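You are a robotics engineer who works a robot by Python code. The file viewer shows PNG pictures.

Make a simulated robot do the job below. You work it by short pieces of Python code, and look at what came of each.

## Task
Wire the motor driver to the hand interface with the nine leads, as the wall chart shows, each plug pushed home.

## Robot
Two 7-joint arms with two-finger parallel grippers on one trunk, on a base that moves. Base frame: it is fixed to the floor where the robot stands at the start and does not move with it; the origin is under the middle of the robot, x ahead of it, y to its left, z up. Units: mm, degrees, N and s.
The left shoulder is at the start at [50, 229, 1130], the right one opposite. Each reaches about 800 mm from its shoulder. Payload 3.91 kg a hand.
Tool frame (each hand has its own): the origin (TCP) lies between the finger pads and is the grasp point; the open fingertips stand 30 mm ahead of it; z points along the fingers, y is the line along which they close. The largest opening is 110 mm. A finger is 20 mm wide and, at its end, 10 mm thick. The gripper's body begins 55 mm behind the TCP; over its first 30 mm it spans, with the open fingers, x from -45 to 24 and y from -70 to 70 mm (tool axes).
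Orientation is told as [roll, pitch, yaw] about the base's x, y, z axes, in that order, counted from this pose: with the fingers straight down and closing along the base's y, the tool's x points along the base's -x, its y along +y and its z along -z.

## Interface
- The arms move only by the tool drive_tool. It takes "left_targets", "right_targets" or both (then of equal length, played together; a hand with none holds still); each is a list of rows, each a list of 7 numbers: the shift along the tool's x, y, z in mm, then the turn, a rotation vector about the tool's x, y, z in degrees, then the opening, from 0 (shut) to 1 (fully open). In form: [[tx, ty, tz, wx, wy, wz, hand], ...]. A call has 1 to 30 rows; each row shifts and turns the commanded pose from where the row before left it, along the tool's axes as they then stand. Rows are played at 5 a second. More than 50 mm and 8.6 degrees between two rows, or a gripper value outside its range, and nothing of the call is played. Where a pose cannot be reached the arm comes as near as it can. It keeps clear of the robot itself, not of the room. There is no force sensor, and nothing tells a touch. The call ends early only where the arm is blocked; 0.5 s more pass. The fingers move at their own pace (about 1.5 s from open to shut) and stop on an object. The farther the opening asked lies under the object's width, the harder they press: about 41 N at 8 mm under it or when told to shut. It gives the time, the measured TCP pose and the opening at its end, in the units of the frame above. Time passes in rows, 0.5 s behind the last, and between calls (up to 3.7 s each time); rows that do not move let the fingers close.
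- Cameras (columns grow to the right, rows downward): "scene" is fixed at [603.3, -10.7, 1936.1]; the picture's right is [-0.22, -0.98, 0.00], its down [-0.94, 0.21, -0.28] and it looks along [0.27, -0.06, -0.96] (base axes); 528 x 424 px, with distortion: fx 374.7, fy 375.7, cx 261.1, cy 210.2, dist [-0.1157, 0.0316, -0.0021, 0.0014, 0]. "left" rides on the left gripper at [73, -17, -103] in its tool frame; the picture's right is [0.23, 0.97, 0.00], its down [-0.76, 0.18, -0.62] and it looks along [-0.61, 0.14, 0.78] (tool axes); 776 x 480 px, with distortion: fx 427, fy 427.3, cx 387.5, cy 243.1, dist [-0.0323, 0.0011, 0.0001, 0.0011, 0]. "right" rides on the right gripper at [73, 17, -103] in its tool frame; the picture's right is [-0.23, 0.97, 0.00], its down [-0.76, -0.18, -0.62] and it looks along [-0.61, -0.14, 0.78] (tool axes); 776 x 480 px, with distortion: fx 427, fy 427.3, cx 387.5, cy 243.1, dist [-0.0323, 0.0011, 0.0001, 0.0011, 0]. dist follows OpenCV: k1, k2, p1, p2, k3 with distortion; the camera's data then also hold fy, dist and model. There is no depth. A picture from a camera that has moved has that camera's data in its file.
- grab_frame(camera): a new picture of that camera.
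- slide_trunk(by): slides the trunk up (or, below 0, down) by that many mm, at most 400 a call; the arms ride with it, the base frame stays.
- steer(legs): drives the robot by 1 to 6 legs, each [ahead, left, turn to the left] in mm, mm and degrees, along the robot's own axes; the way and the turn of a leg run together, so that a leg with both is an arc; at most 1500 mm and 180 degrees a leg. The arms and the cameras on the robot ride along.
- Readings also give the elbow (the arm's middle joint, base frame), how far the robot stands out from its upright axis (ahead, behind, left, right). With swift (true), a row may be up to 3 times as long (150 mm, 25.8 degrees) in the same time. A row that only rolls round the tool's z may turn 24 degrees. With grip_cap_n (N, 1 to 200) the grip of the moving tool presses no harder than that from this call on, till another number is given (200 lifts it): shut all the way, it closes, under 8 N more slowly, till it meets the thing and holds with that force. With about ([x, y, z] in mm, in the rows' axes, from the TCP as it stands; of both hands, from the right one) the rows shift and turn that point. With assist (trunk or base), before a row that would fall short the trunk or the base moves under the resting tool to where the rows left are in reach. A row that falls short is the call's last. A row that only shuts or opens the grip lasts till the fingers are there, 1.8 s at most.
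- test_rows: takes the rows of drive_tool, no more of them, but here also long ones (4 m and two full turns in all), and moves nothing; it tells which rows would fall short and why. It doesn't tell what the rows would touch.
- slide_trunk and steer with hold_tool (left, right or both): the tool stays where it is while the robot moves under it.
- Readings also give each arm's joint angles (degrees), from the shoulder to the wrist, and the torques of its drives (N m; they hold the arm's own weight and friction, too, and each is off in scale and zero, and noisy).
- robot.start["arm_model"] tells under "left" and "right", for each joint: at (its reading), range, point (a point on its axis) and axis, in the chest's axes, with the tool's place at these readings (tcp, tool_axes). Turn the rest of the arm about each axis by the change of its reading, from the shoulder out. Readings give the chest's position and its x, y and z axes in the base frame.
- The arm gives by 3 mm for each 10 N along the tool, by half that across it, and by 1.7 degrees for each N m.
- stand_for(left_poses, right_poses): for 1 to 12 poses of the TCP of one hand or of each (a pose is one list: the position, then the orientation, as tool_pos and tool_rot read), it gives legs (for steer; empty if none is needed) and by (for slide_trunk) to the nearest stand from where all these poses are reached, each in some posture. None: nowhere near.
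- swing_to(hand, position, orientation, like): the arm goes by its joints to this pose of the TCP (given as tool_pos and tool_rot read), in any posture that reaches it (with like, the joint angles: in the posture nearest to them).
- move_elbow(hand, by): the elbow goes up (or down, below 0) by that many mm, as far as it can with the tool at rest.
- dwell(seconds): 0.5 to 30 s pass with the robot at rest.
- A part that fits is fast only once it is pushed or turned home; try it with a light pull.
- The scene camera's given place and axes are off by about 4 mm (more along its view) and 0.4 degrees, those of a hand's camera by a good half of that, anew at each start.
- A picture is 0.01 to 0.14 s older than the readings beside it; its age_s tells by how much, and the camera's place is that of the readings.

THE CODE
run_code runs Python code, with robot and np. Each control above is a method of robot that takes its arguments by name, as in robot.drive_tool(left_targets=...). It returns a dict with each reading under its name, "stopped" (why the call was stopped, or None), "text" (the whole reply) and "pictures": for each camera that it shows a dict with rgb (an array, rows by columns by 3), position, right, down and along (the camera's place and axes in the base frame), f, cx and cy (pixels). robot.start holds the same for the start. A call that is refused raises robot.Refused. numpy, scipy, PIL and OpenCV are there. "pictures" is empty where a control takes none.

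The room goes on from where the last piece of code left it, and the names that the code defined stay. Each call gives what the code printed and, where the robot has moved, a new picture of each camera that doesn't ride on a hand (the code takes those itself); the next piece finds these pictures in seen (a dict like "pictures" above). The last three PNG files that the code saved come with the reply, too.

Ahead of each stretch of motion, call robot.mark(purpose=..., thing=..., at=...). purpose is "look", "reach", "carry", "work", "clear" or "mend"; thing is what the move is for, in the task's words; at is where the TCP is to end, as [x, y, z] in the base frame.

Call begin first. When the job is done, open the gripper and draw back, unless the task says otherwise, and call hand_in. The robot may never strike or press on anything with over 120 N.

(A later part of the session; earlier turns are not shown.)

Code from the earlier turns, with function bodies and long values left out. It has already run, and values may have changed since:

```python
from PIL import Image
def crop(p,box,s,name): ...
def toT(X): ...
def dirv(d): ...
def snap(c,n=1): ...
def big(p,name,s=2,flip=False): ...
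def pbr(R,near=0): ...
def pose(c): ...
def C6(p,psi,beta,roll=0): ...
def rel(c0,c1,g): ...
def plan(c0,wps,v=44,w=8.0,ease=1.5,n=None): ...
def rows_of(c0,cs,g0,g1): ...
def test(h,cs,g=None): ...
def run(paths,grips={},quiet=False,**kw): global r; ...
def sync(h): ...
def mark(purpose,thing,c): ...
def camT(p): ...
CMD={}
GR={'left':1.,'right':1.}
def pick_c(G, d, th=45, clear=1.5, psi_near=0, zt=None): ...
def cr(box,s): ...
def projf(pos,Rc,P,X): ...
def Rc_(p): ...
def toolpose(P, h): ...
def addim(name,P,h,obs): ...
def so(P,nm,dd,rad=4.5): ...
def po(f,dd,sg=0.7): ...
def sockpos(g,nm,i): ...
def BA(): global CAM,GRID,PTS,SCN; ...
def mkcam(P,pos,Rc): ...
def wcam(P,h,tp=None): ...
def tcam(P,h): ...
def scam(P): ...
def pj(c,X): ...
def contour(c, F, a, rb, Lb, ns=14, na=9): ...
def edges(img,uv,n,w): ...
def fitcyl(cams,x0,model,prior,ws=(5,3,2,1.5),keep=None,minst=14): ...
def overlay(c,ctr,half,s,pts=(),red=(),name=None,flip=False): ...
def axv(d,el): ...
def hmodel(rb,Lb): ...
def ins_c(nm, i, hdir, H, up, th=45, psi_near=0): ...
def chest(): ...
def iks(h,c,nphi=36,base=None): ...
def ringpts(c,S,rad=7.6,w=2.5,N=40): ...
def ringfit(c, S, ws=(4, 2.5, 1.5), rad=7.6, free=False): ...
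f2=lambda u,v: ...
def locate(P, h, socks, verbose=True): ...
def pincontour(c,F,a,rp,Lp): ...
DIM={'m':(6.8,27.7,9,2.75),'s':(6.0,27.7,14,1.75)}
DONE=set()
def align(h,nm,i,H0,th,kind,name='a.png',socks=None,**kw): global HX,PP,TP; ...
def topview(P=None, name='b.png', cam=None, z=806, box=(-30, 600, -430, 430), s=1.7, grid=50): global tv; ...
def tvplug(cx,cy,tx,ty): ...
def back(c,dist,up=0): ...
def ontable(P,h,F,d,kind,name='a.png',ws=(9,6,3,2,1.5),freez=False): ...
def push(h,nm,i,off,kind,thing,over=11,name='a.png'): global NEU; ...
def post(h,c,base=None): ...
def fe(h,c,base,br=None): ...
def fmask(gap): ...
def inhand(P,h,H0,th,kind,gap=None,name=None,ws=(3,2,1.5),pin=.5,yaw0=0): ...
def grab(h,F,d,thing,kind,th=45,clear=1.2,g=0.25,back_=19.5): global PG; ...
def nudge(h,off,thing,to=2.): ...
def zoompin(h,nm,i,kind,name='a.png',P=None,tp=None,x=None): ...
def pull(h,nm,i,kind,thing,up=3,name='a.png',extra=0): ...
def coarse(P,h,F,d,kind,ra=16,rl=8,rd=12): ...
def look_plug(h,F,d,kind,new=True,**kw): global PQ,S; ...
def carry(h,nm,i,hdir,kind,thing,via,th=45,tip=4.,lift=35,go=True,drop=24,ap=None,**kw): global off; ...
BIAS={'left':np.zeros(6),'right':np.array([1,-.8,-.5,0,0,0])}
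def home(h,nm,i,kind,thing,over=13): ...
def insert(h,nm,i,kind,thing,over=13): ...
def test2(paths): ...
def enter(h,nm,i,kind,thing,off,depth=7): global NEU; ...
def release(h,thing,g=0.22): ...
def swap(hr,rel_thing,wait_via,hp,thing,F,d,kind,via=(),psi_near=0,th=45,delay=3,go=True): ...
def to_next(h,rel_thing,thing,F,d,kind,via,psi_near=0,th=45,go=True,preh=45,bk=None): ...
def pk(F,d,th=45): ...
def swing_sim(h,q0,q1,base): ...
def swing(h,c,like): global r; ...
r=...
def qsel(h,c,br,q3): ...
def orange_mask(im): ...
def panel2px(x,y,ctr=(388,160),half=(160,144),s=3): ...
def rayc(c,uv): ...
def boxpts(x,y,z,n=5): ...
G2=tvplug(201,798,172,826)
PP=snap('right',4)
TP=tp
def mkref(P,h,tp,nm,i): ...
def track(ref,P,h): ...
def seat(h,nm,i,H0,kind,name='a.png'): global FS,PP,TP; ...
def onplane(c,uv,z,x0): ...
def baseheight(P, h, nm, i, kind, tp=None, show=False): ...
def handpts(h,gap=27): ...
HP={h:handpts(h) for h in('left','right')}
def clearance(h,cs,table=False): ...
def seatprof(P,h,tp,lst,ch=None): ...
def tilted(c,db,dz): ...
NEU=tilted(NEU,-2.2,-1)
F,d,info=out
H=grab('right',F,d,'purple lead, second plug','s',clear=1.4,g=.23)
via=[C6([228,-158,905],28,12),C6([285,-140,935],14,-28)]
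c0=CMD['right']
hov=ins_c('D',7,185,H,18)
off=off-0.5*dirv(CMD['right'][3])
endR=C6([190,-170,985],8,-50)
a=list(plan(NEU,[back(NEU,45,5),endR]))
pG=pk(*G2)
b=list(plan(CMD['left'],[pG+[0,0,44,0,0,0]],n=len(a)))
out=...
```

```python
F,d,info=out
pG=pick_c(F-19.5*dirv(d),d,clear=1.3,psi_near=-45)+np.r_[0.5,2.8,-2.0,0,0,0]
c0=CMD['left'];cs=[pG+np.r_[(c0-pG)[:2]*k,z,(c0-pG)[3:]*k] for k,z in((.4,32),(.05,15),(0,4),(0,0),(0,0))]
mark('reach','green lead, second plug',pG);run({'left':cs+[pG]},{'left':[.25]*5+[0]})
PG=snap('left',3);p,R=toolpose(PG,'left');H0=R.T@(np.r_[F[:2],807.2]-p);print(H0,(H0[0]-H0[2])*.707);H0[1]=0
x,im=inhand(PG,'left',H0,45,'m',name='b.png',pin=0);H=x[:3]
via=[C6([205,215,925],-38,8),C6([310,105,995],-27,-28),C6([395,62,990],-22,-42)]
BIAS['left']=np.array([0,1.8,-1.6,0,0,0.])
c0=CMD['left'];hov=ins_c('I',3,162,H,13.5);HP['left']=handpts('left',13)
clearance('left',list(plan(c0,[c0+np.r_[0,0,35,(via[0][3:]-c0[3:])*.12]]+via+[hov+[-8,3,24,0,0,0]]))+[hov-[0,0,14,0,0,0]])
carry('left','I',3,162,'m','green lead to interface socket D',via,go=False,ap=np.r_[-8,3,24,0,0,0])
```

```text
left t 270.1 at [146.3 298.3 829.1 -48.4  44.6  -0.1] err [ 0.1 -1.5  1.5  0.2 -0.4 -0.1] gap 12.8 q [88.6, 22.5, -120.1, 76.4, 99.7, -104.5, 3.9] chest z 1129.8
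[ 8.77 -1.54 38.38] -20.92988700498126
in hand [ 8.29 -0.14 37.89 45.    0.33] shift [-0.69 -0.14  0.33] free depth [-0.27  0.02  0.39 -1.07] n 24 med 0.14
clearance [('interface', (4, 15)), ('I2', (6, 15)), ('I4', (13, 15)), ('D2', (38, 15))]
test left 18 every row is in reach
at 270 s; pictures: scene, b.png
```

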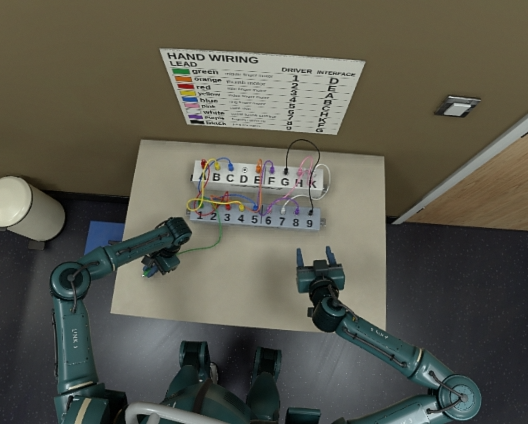

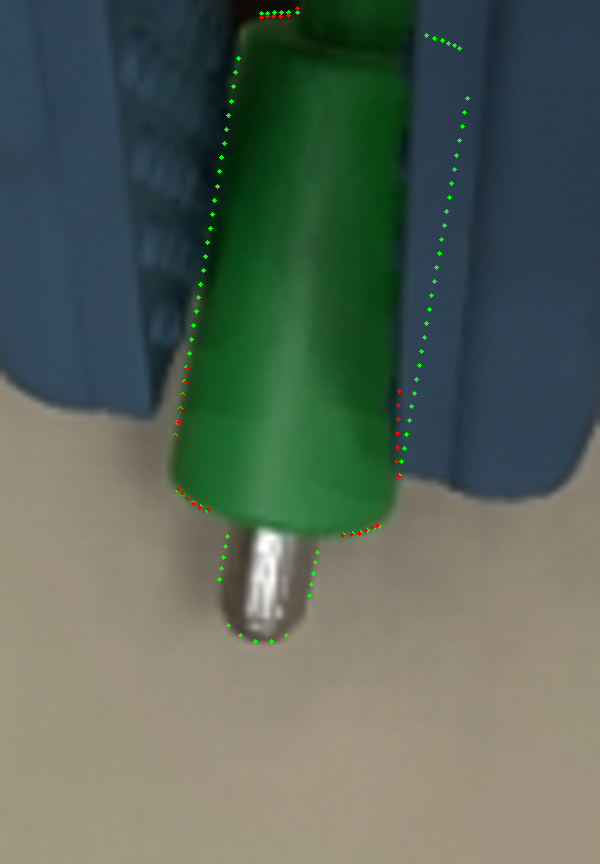

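```python
carry('left','I',3,162,'m','green lead to interface socket D',via,ap=np.r_[-8,3,24,0,0,0])
PR=snap('right',4);crop(PR,(480,30,700,180),6,'c.png');Image.open('c.png').rotate(180).save('c.png')
```

```text
test left 18 every row is in reach
left t 274.2 at [441.   46.5 922.6 -17.9 -44.9  -0.2] err [ 0.4 -2.7  2.9  0.1  0.1 -0.2] gap 12.8 q [86.8, -0.6, -102.2, 40.5, 71.7, -40.1, 37.0] chest z 1129.5
rings [(('I', 3), 0.15)] corr [ 0.16  0.96  0.02  0.02 -0.    0.01] sd [0.54 0.15 0.27] res 0.02
in hand [ 8.27 -0.22 37.88 45.    0.54] shift [-0.02 -0.09  0.54] free depth [ 0.43  0.08  0.44 -1.12] n 39 med 0.16
tip-socket [0.24 0.2  4.98] face height 14.48 axis [ 0.    0.01 -1.  ] tool-cmd [ 0.33 -1.6   2.6 ] [ 0.09  0.11 -0.09] torq [18.44, -0.29, 4.22, 2.18, -0.41, 0.88, -0.28]
at 274 s; pictures: scene, a.png, b.png, c.png
```

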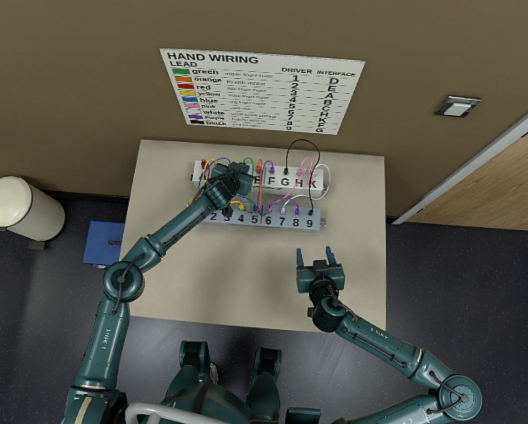

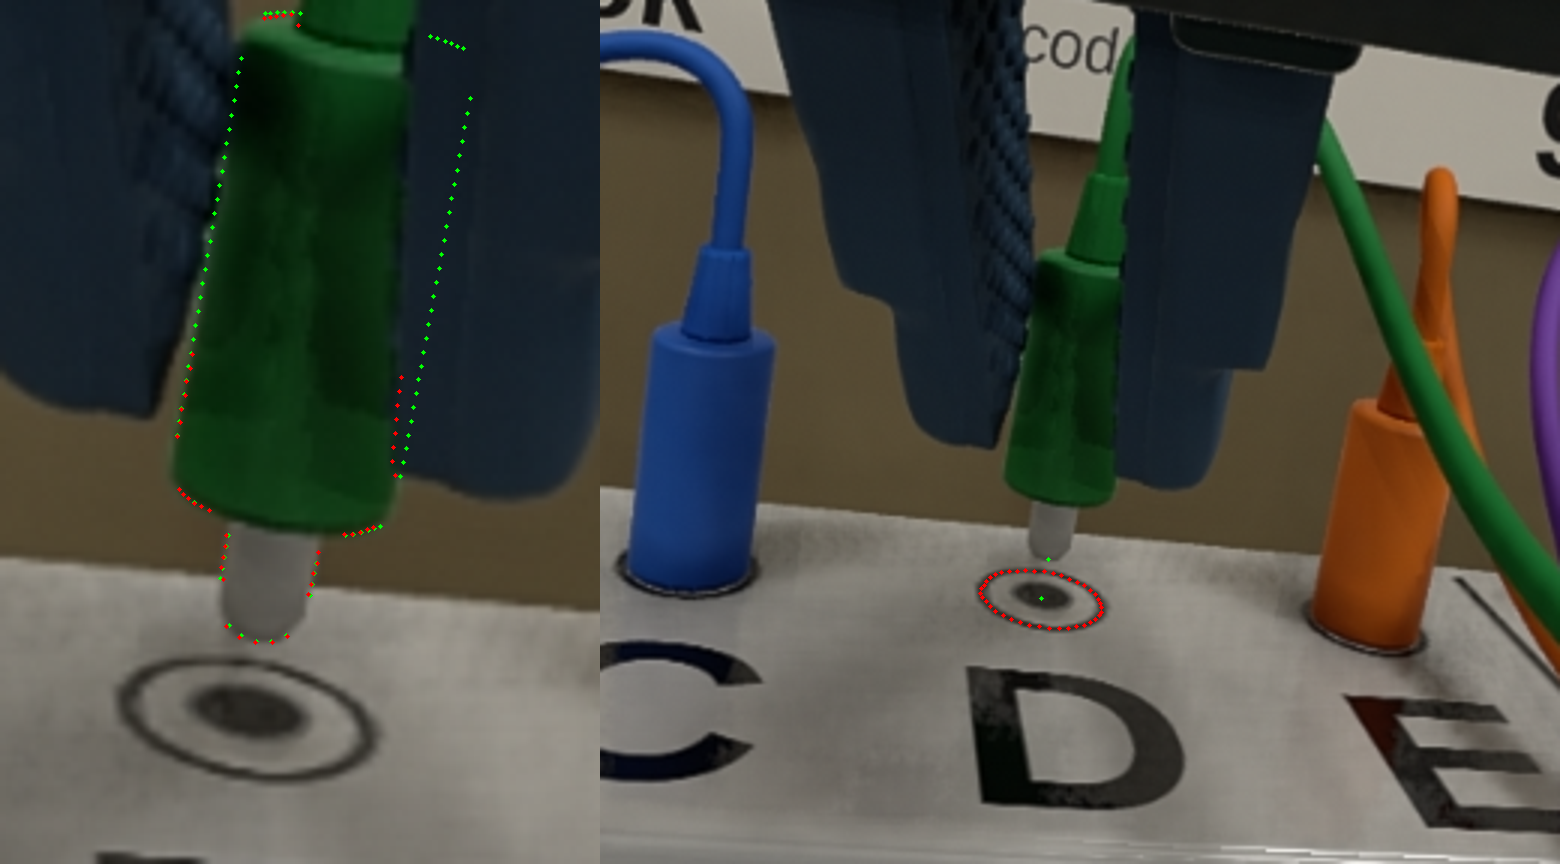

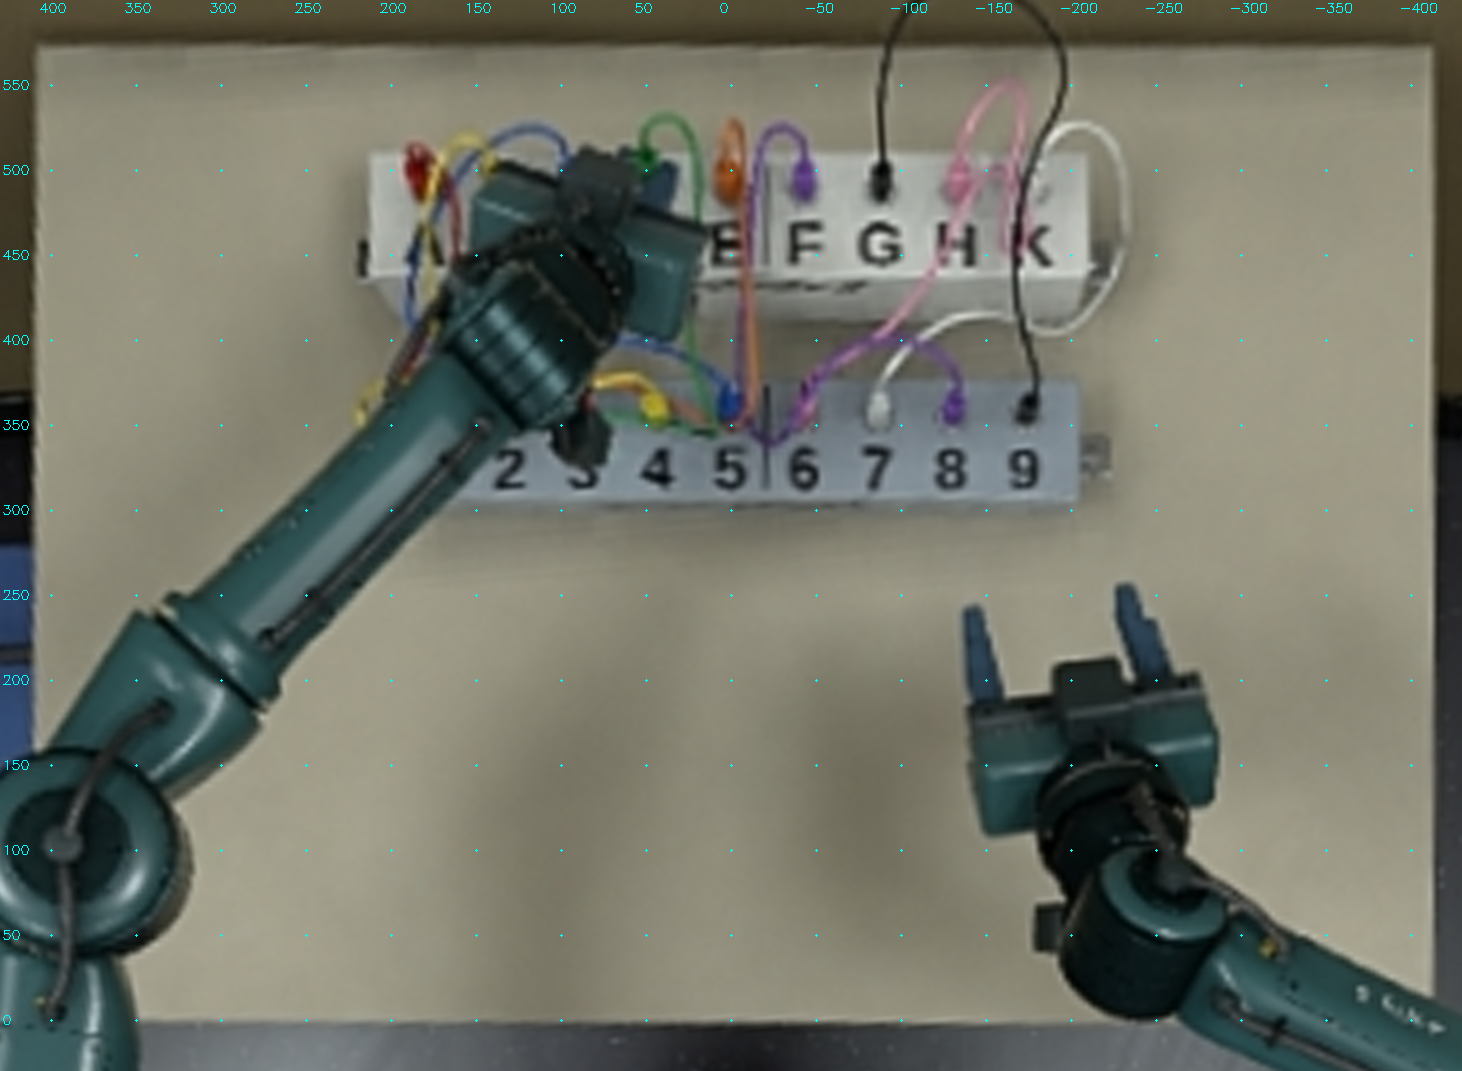

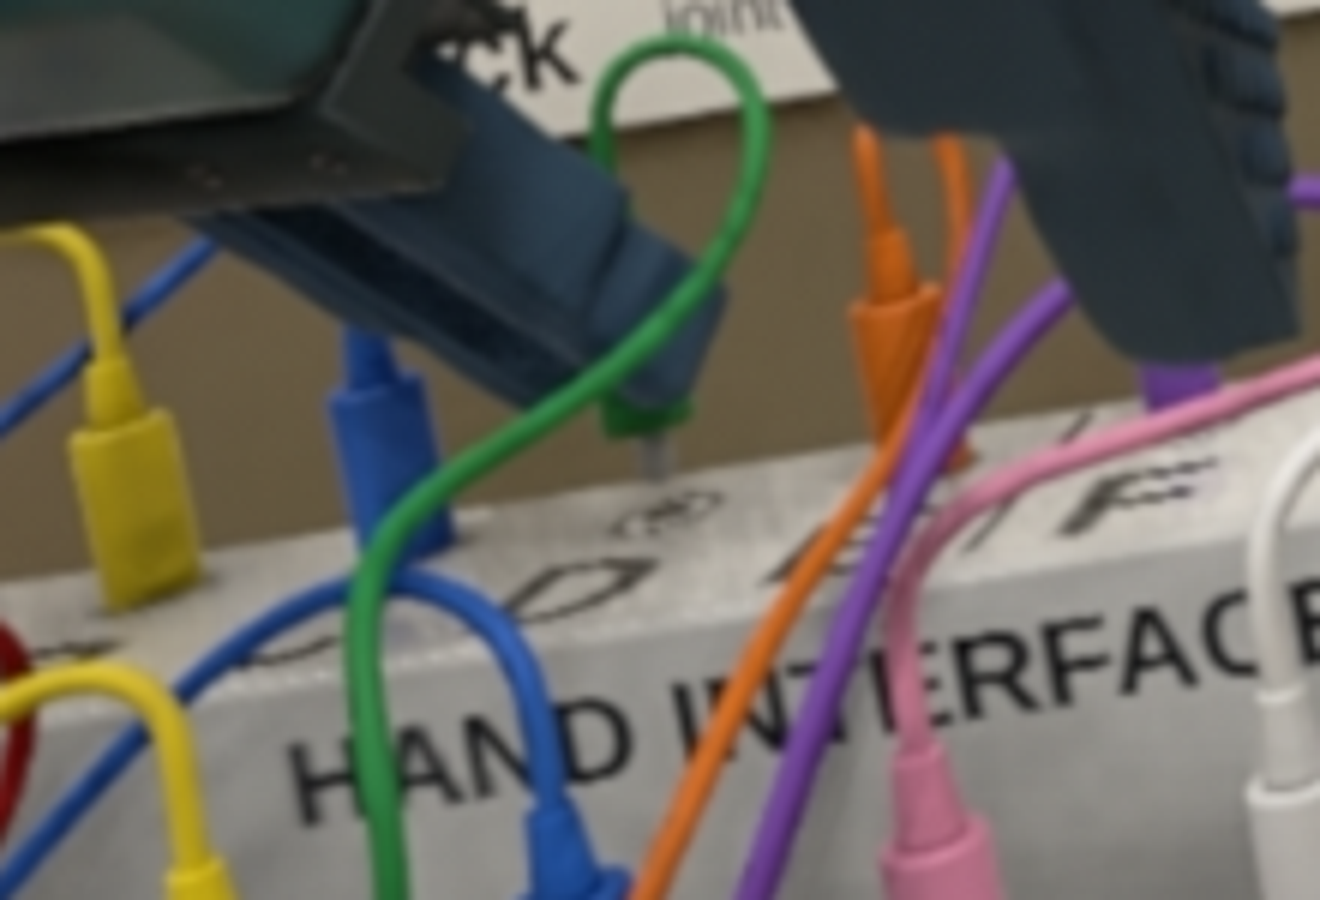

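```python
REF=mkref(PP,'left',TP,'I',3)
off=off+0.2*dirv(CMD['left'][3])
print(insert('left','I',3,'m','green plug in interface socket D',over=15))
seatprof(PP,'left',TP,[('I',2,'m'),('I',3,'m'),('I',4,'m')])
```

```text
left t 275.2 at [439.5  46.7 915.5 -17.9 -45.3   0. ] err [-1.  -2.2  7.8  0.1 -0.3  0. ] gap 12.8 q [85.8, -0.8, -102.4, 40.0, 70.6, -39.0, 37.6] chest z 1131.2
tracked corr [ 0.54  0.04 -0.86 -0.03  0.11 -0.12] n 4031 res 5.5
face-socket (if no slip) [ 0.01 -0.17  6.87] tool-cmd [ 0.01 -1.55  6.84] torq [14.6, 0.17, 2.83, 2.87, -0.18, 0.48, -0.26]
pin at surface [ 0.06 -0.12  0.35]
depth 2.627324299906718
left t 276.4 at [440.1  47.8 907.4 -17.9 -46.4   0. ] err [-0.5 -1.  17.2  0.1 -1.4  0. ] gap 12.8 q [84.7, -0.7, -102.5, 39.9, 68.7, -37.3, 38.9] chest z 1130.7
tracked corr [ 0.3  -0.21 -0.   -0.04  0.11 -0.02] n 4031 res 10.3
face-socket (if no slip) [-0.05 -0.1   0.1 ] tool-cmd [-0.63 -1.3  17.17] torq [4.56, 0.21, -0.45, 2.99, 0.61, -1.03, -0.32]
left t 277.2 at [441.   47.2 908.7 -18.  -44.9  -0.1] err [ 0.5 -1.7  0.5  0.   0.1 -0.1] gap 12.8 q [86.2, -1.0, -104.2, 39.8, 72.5, -38.4, 37.6] chest z 1126.7
tracked corr [ 0.02 -0.03 -0.27  0.01  0.01  0.05] n 4031 res 8.8
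face-socket (if no slip) [ 0.07 -0.12  0.19] tool-cmd [ 0.28 -1.58 -0.2 ] torq [21.48, -0.27, 5.12, 1.8, -0.42, 0.98, -0.32]
True
I 2  z  -1.3 -1.2 -1.1 -1.0 -0.9 -0.8 -0.7 -0.6 -0.5 -0.4 -0.3 -0.2 -0.1 -0.0  0.1  0.2  0.3  0.4  0.5  0.6  0.7  0.8  0.9  1.0  1.1  1.2  1.3  1.4  1.5  1.6
         107  106  106  104  100   93   80   65   51   42   40   44   51   54   52   43   30   17    8    3    3    6    8   10   11   11   10   10   10   10
         105  105  104  103  100   92   79   64   50   41   40   44   52   56   54   46   34   23   15   13   15   19   23   27   29   30   30   30   30   31
         104  104  103  102   99   92   80   65   52   43   43   48   57   63   64   59   50   43   39   41   46   53   61   66   70   73   74   75   76   76
I 3  z  -1.3 -1.2 -1.1 -1.0 -0.9 -0.8 -0.7 -0.6 -0.5 -0.4 -0.3 -0.2 -0.1 -0.0  0.1  0.2  0.3  0.4  0.5  0.6  0.7  0.8  0.9  1.0  1.1  1.2  1.3  1.4  1.5  1.6
          37   37   36   35   34   31   28   23   19   16   15   17   21   24   24   20   15    9    4    2    1    2    4    5    5    5    5    5    4    4
          40   39   38   37   36   34   30   26   21   18   18   20   24   27   28   26   21   17   14   13   15   17   20   23   25   26   27   27   27   27
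          30   30   29   29   28   26   23   19   14   12   11   14   18   21   21   18   13    8    3    1    1    3    5    6    7    7    7    7    7    6
I 4  z  -1.3 -1.2 -1.1 -1.0 -0.9 -0.8 -0.7 -0.6 -0.5 -0.4 -0.3 -0.2 -0.1 -0.0  0.1  0.2  0.3  0.4  0.5  0.6  0.7  0.8  0.9  1.0  1.1  1.2  1.3  1.4  1.5  1.6
         121  119  119  118  115  108   96   81   66   56   54   60   71   80   84   81   72   63   56   55   58   64   71   78   82   86   88   90   91   92
         113  111  111  110  107  100   88   72   57   47   44   49   58   66   67   60   49   36   26   20   20   22   26   30   32   34   34   35   35   35
         105  104  104  103  100   93   82   67   52   41   39   44   52   60   60   53   40   25   13    6    3    4    6    7    8    8    7    6    5    4
at 277 s; pictures: scene, a.png, c.png, b.png
```

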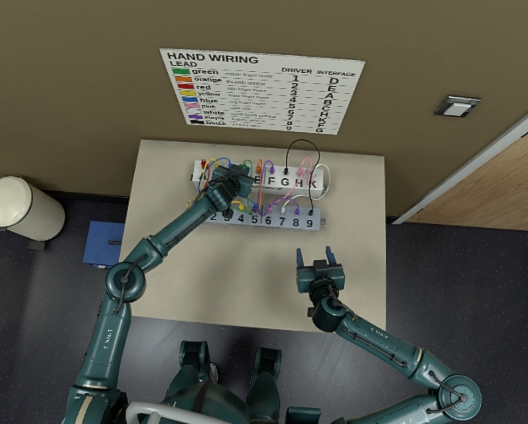

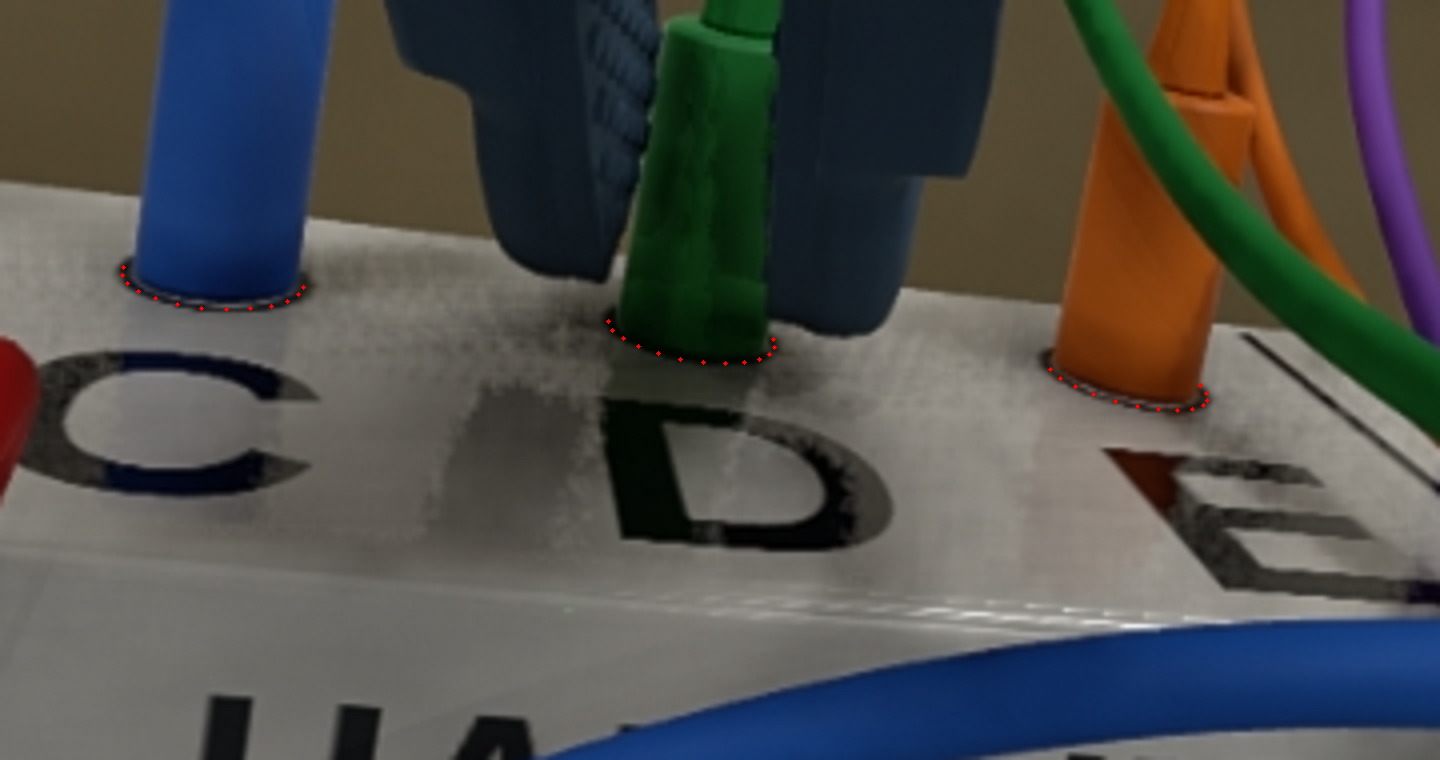

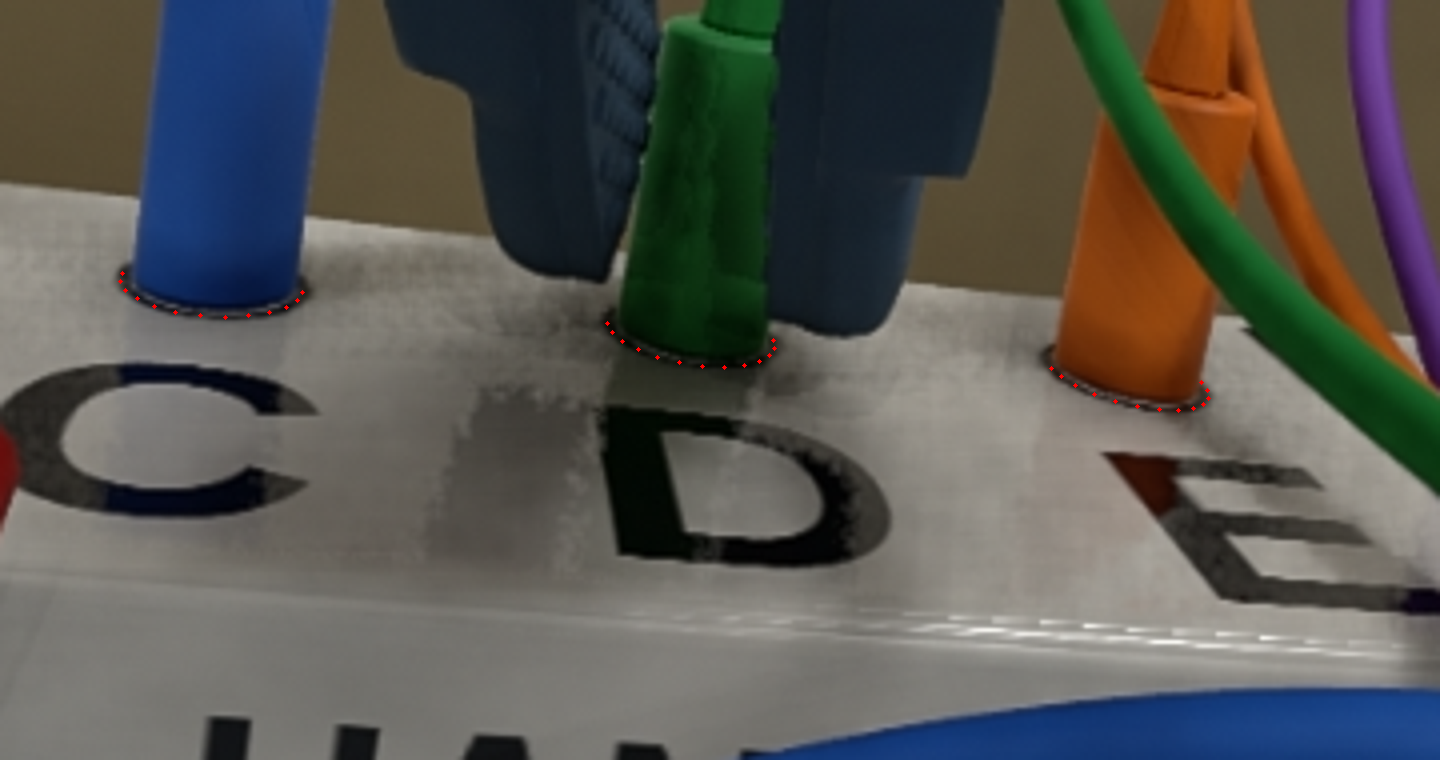

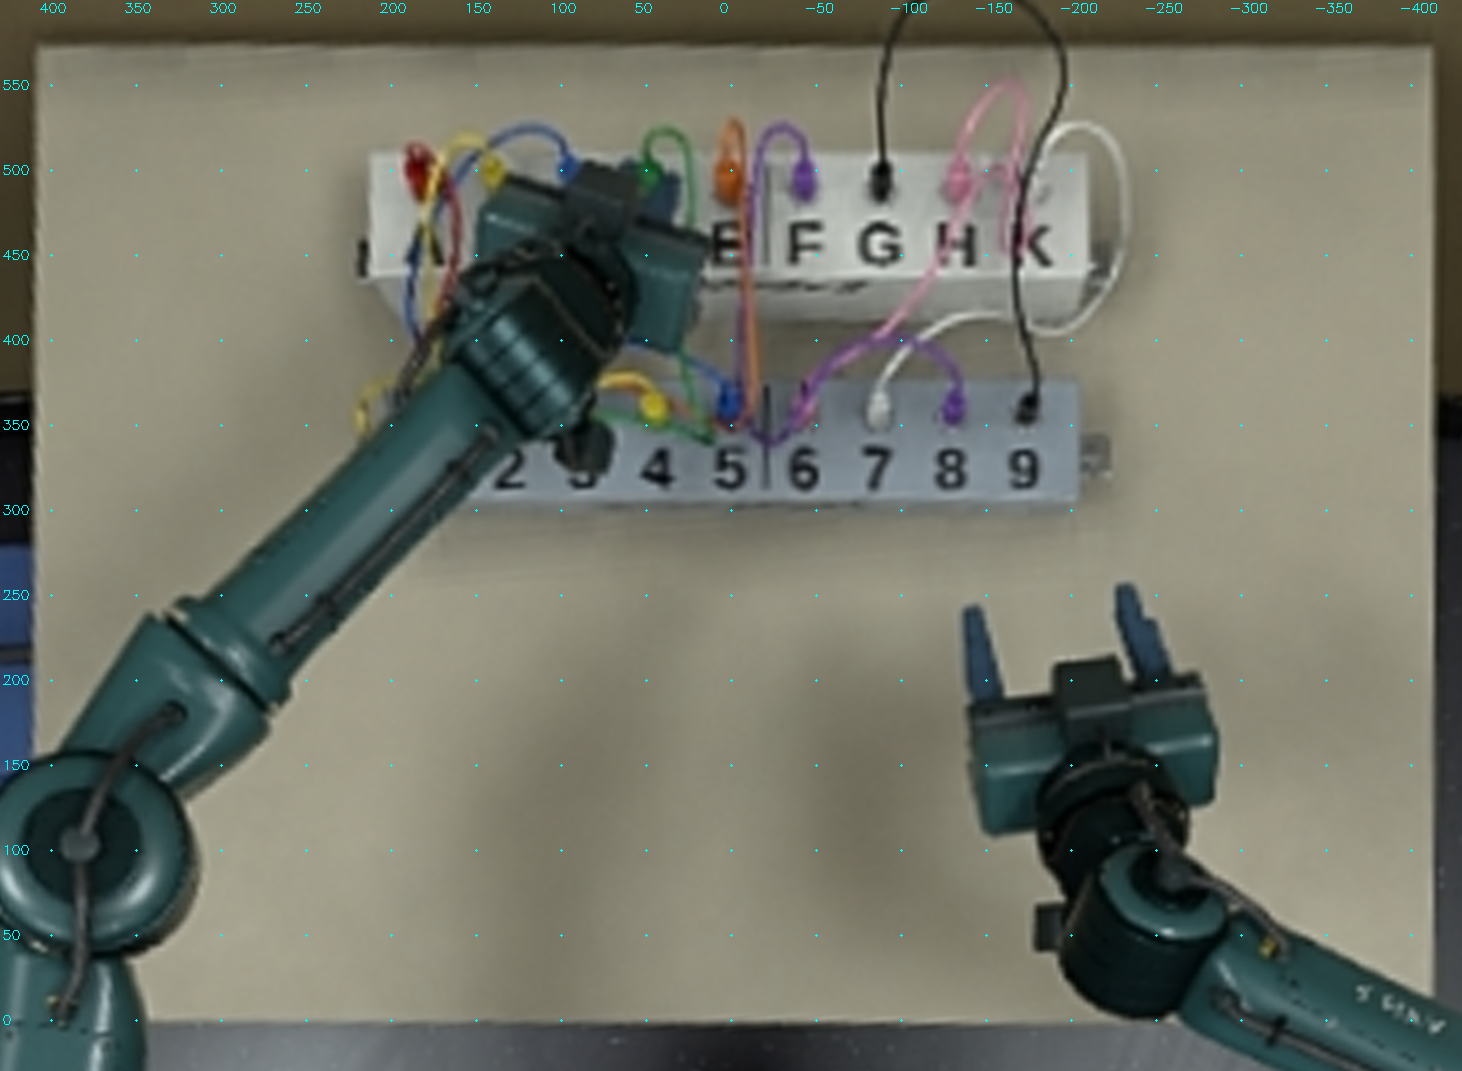

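```python
REF=None
endL=C6([200,110,965],-8,-36)
cs=plan(NEU,[back(NEU,45,5),C6([310,85,995],-13,-40),endL]);HP['left']=handpts('left',66);clearance('left',cs[3:]);t=test('left',[NEU]+list(cs))
if 'every row' in t['text']:
    release('left','green plug in interface socket D',g=.2)
    mark('clear','green plug in interface socket D',endL);run({'left':cs},{'left':[.2]*4+[.7]*(len(cs)-4)})
    PL=snap('left',6);PR=snap('right',6);big(PL,'a.png',2.4,True);big(PR,'c.png',2.4,True)
    S=snap('scene',8);_=topview(S,box=(260,640,-260,260),s=2.8,grid=50)
```

```text
clearance [('D1', (78, 0)), ('D3', (78, 0)), ('D2', (81, 0)), ('D4', (84, 0))]
test left 9 every row is in reach
left t 279.9 at [198.8 108.9 966.3  -7.8 -36.4  -0.4] err [-1.2 -1.1  1.3  0.2 -0.4 -0.4] gap 77.2 q [104.5, 26.8, -107.4, 115.2, 59.5, -70.4, 89.5] chest z 1130.0
at 280 s; pictures: scene, a.png, c.png, b.png
```

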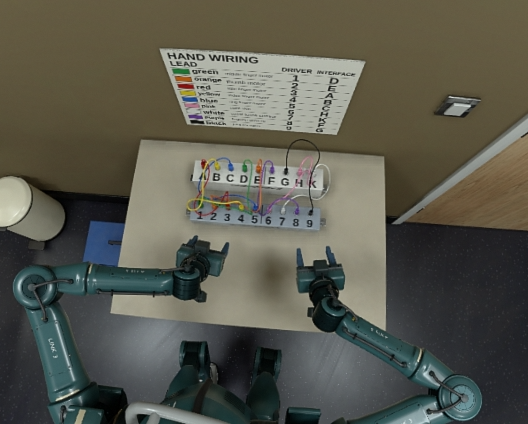

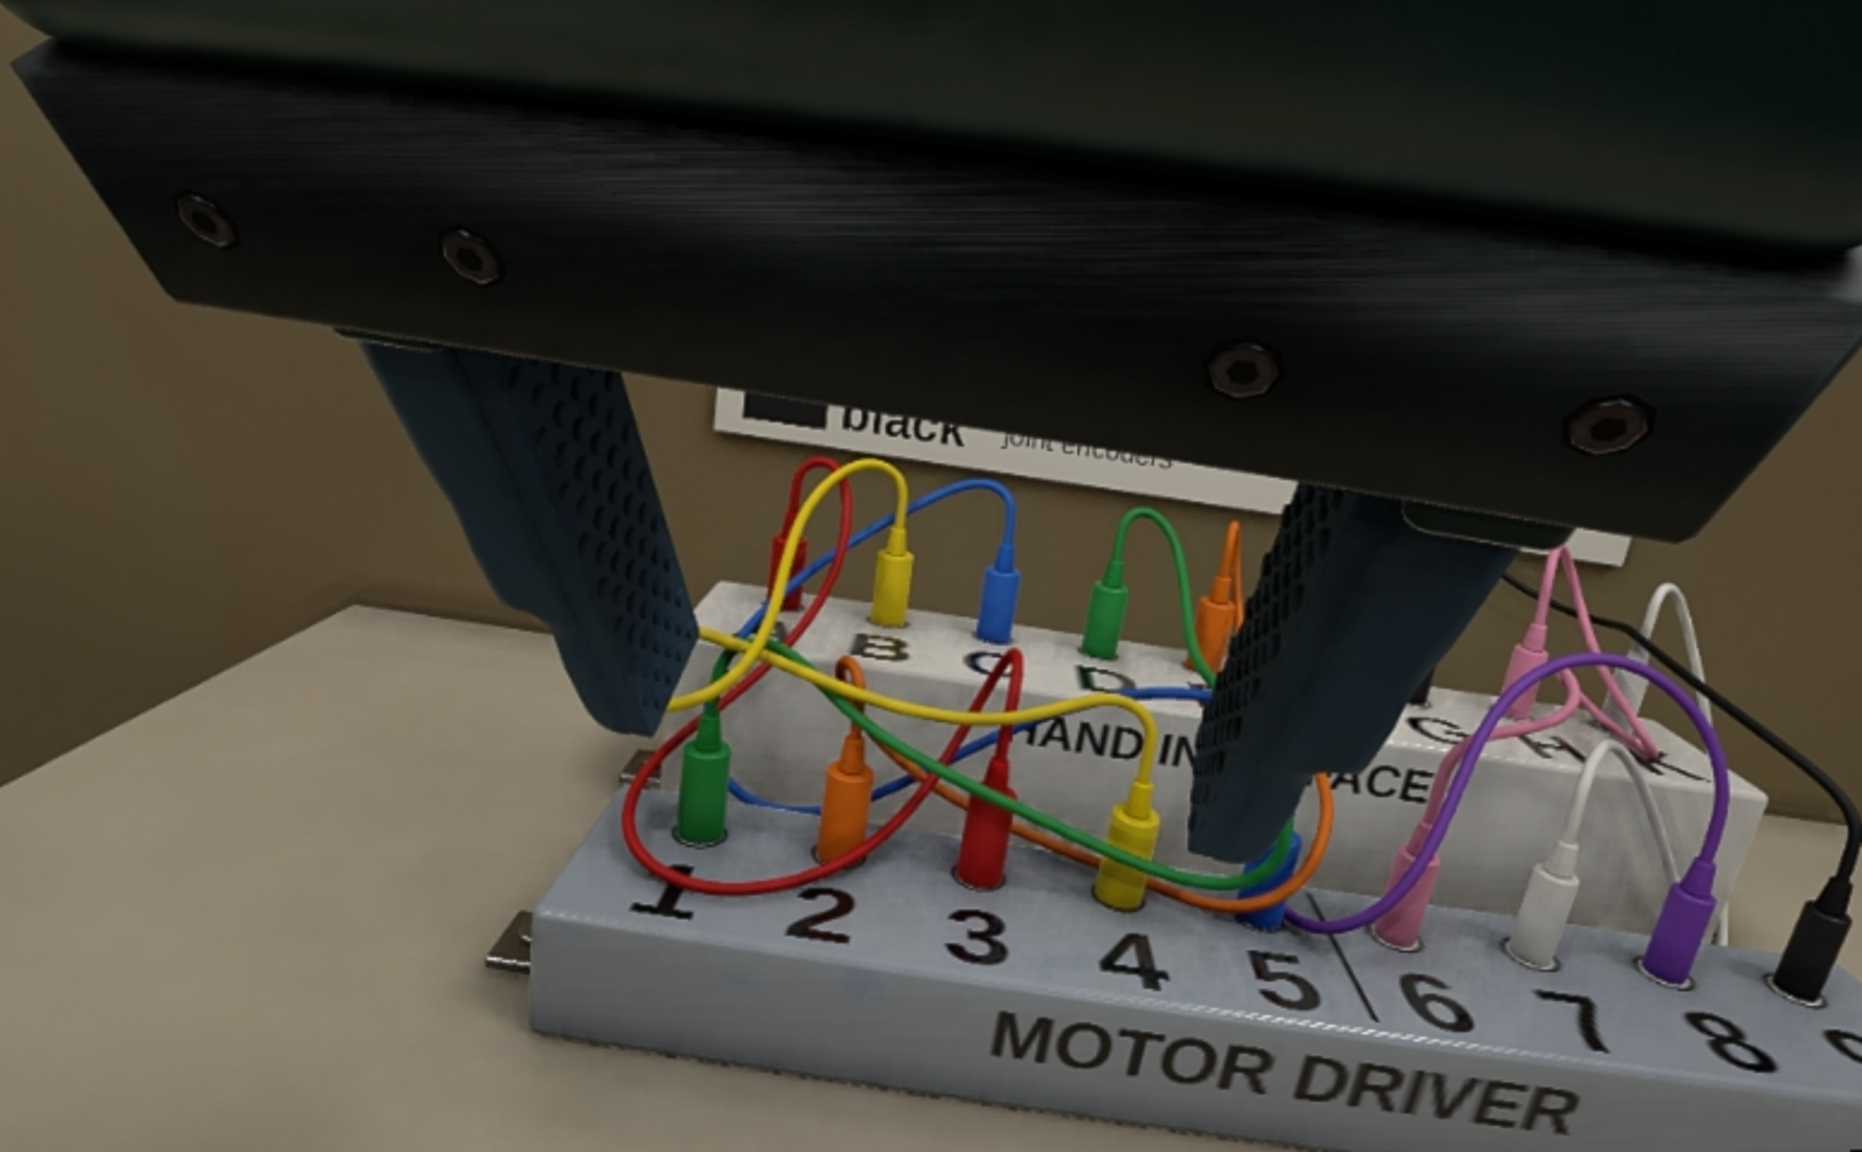

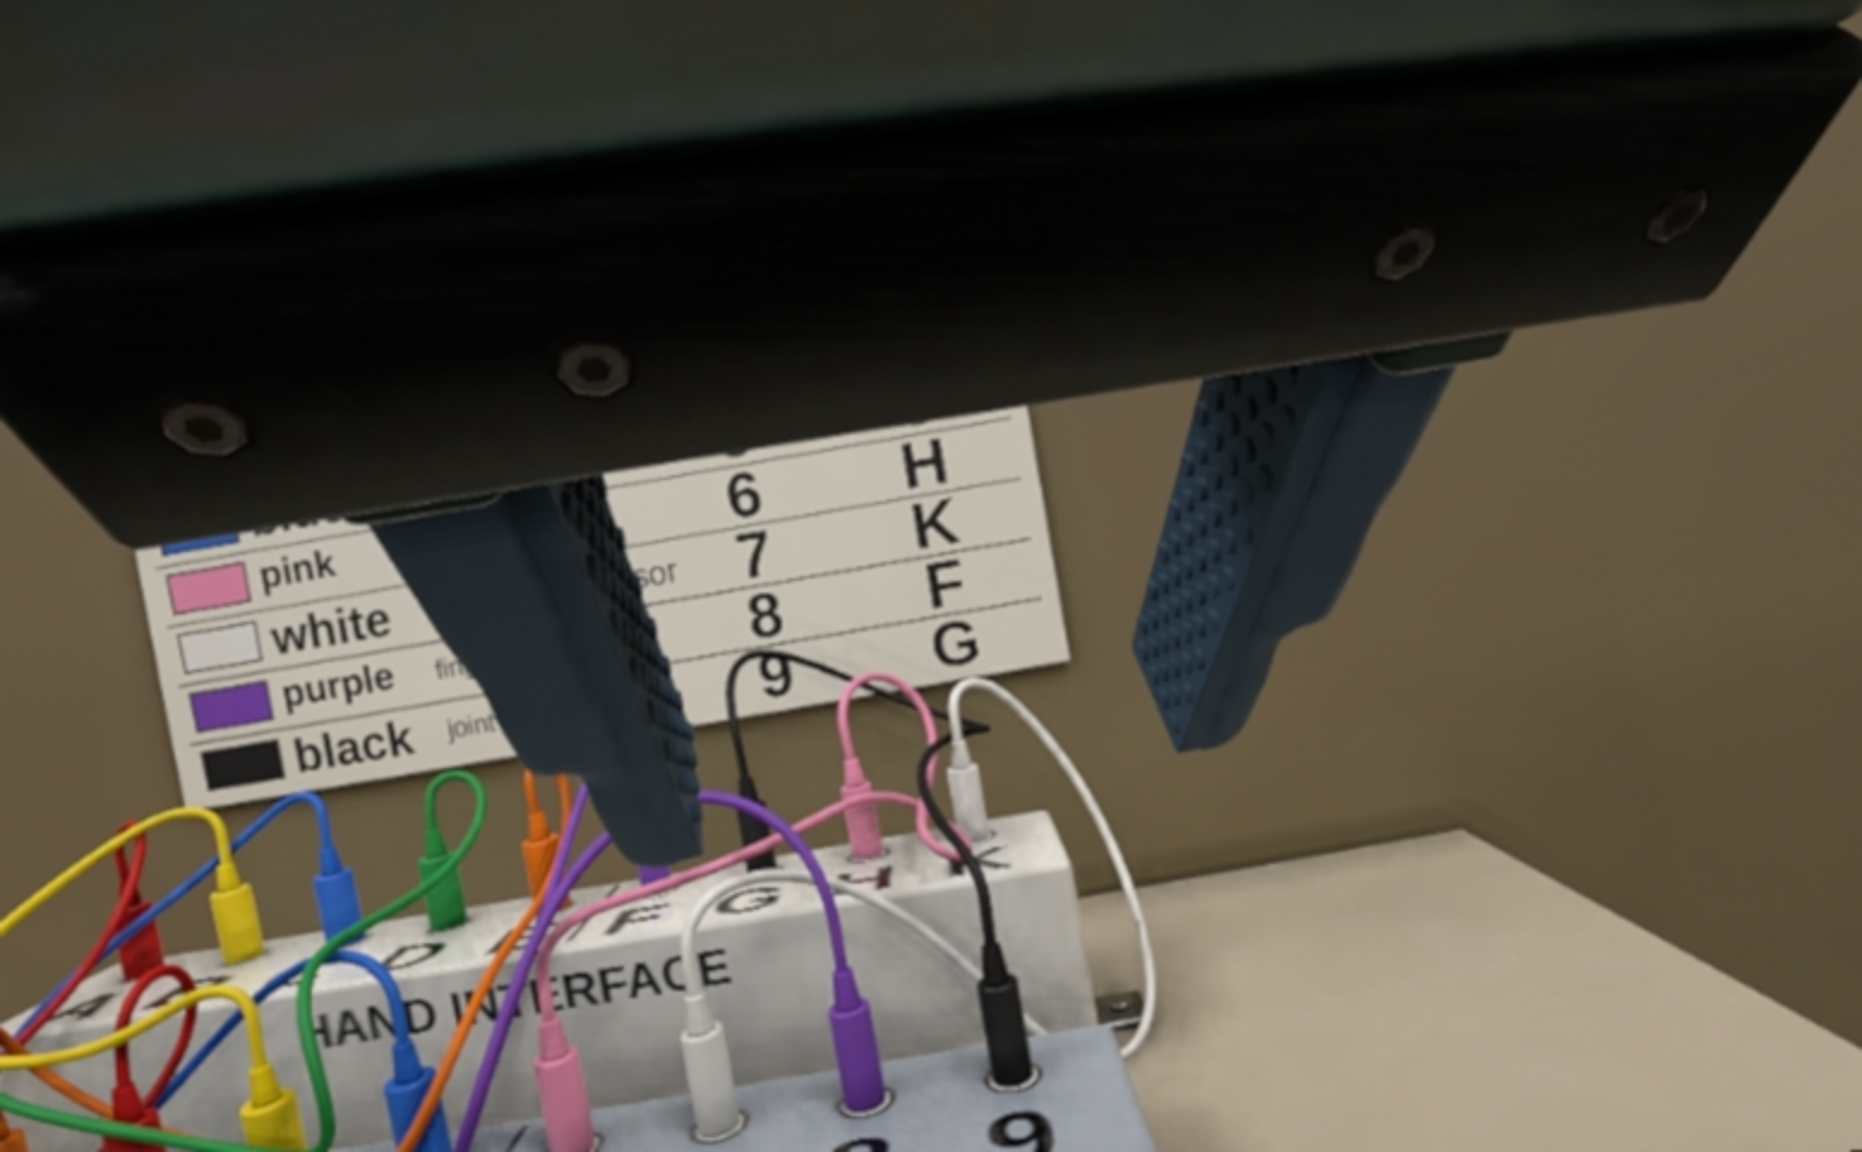

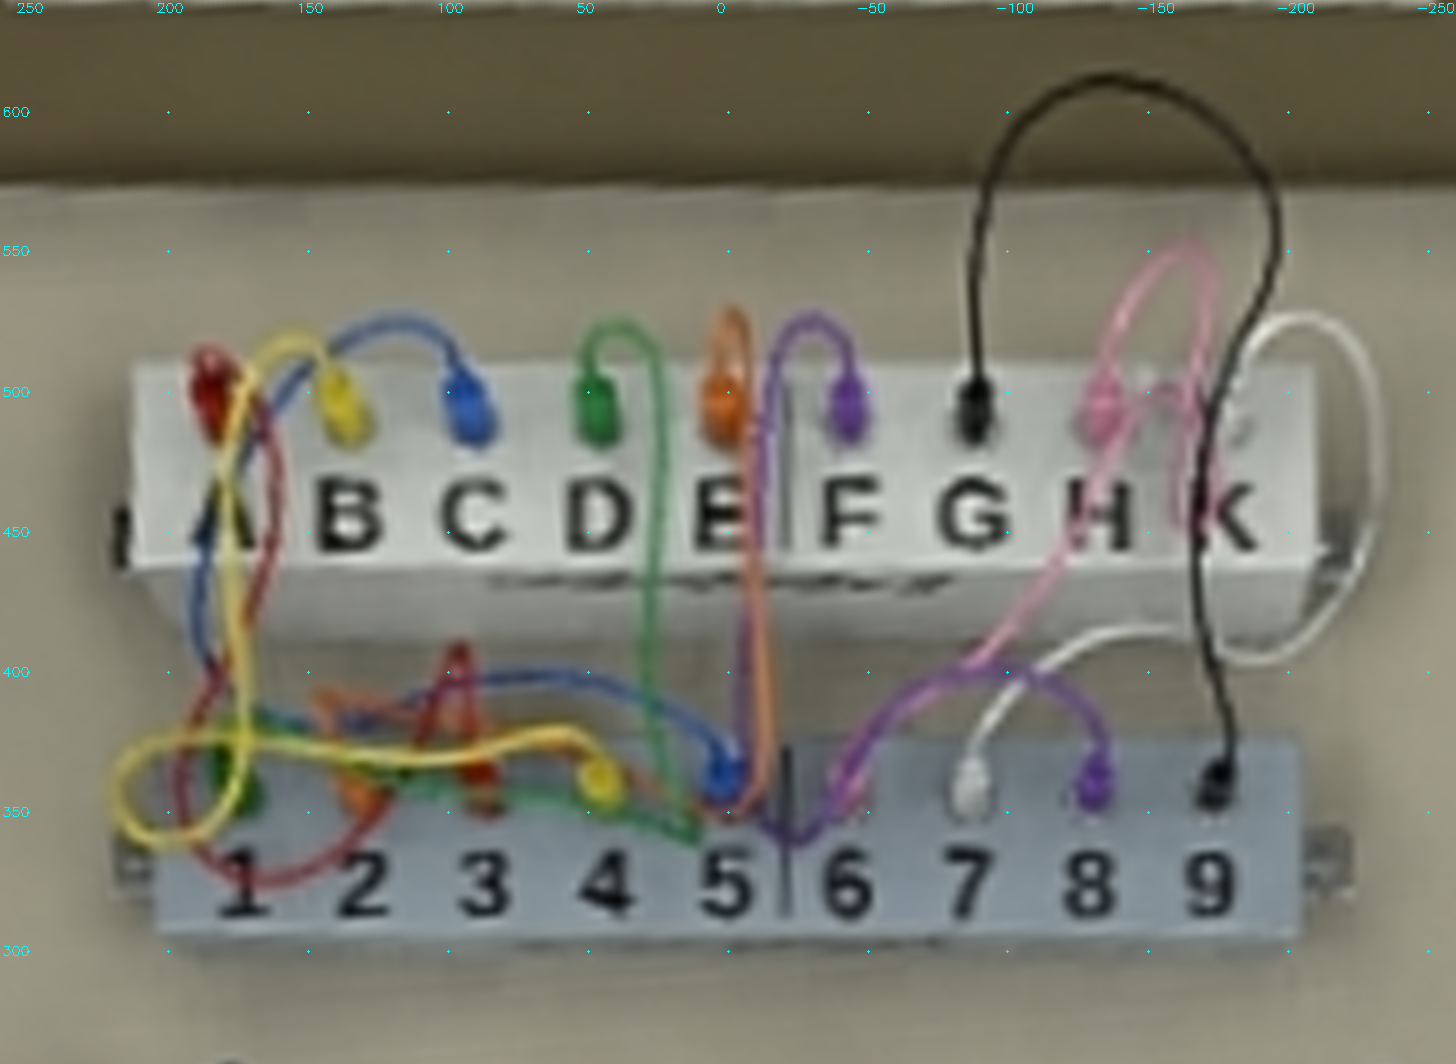

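```python
import cv2
src=np.float32([[161,48],[365,61],[338,134],[187,124]]);M=cv2.getPerspectiveTransform(src,np.float32([[0,0],[1000,0],[1000,640],[0,640]]))
Image.fromarray(cv2.warpPerspective(S['rgb'],M,(1000,640),flags=cv2.INTER_CUBIC)).save('b.png')
def outlines(P,h,box,s,name):
    c=wcam(P,h);im=Image.fromarray(P['rgb']).crop(box).resize(((box[2]-box[0])*s,(box[3]-box[1])*s),Image.BICUBIC);A=np.array(im)
    for nm in 'DI':
        for i in range(9):
            k='m' if i<5 else 's';rb,Lb=DIM[k][:2];S_=sockpos(GRID,nm,i);to=c['position']-S_;a=np.arctan2(to[1],to[0])+np.radians(np.linspace(-80,80,7))
            for z in(0,Lb):
                for p in pj(c,S_+np.c_[rb*np.cos(a),rb*np.sin(a),z+0*a]): cv2.circle(A,(int(round((p[0]-box[0]+.5)*s-.5)),int(round((p[1]-box[1]+.5)*s-.5))),1,(0,255,255),-1)
    Image.fromarray(A).rotate(180).save(name)
outlines(PL,'left',(0,50,500,280),3,'a.png');outlines(PR,'right',(330,0,740,180),4,'c.png')
print(len(DONE),r['left_finger_gap'],r['right_finger_gap'])
```

```text
18 77.2 66.5
at 280 s; pictures: b.png, a.png, c.png
```

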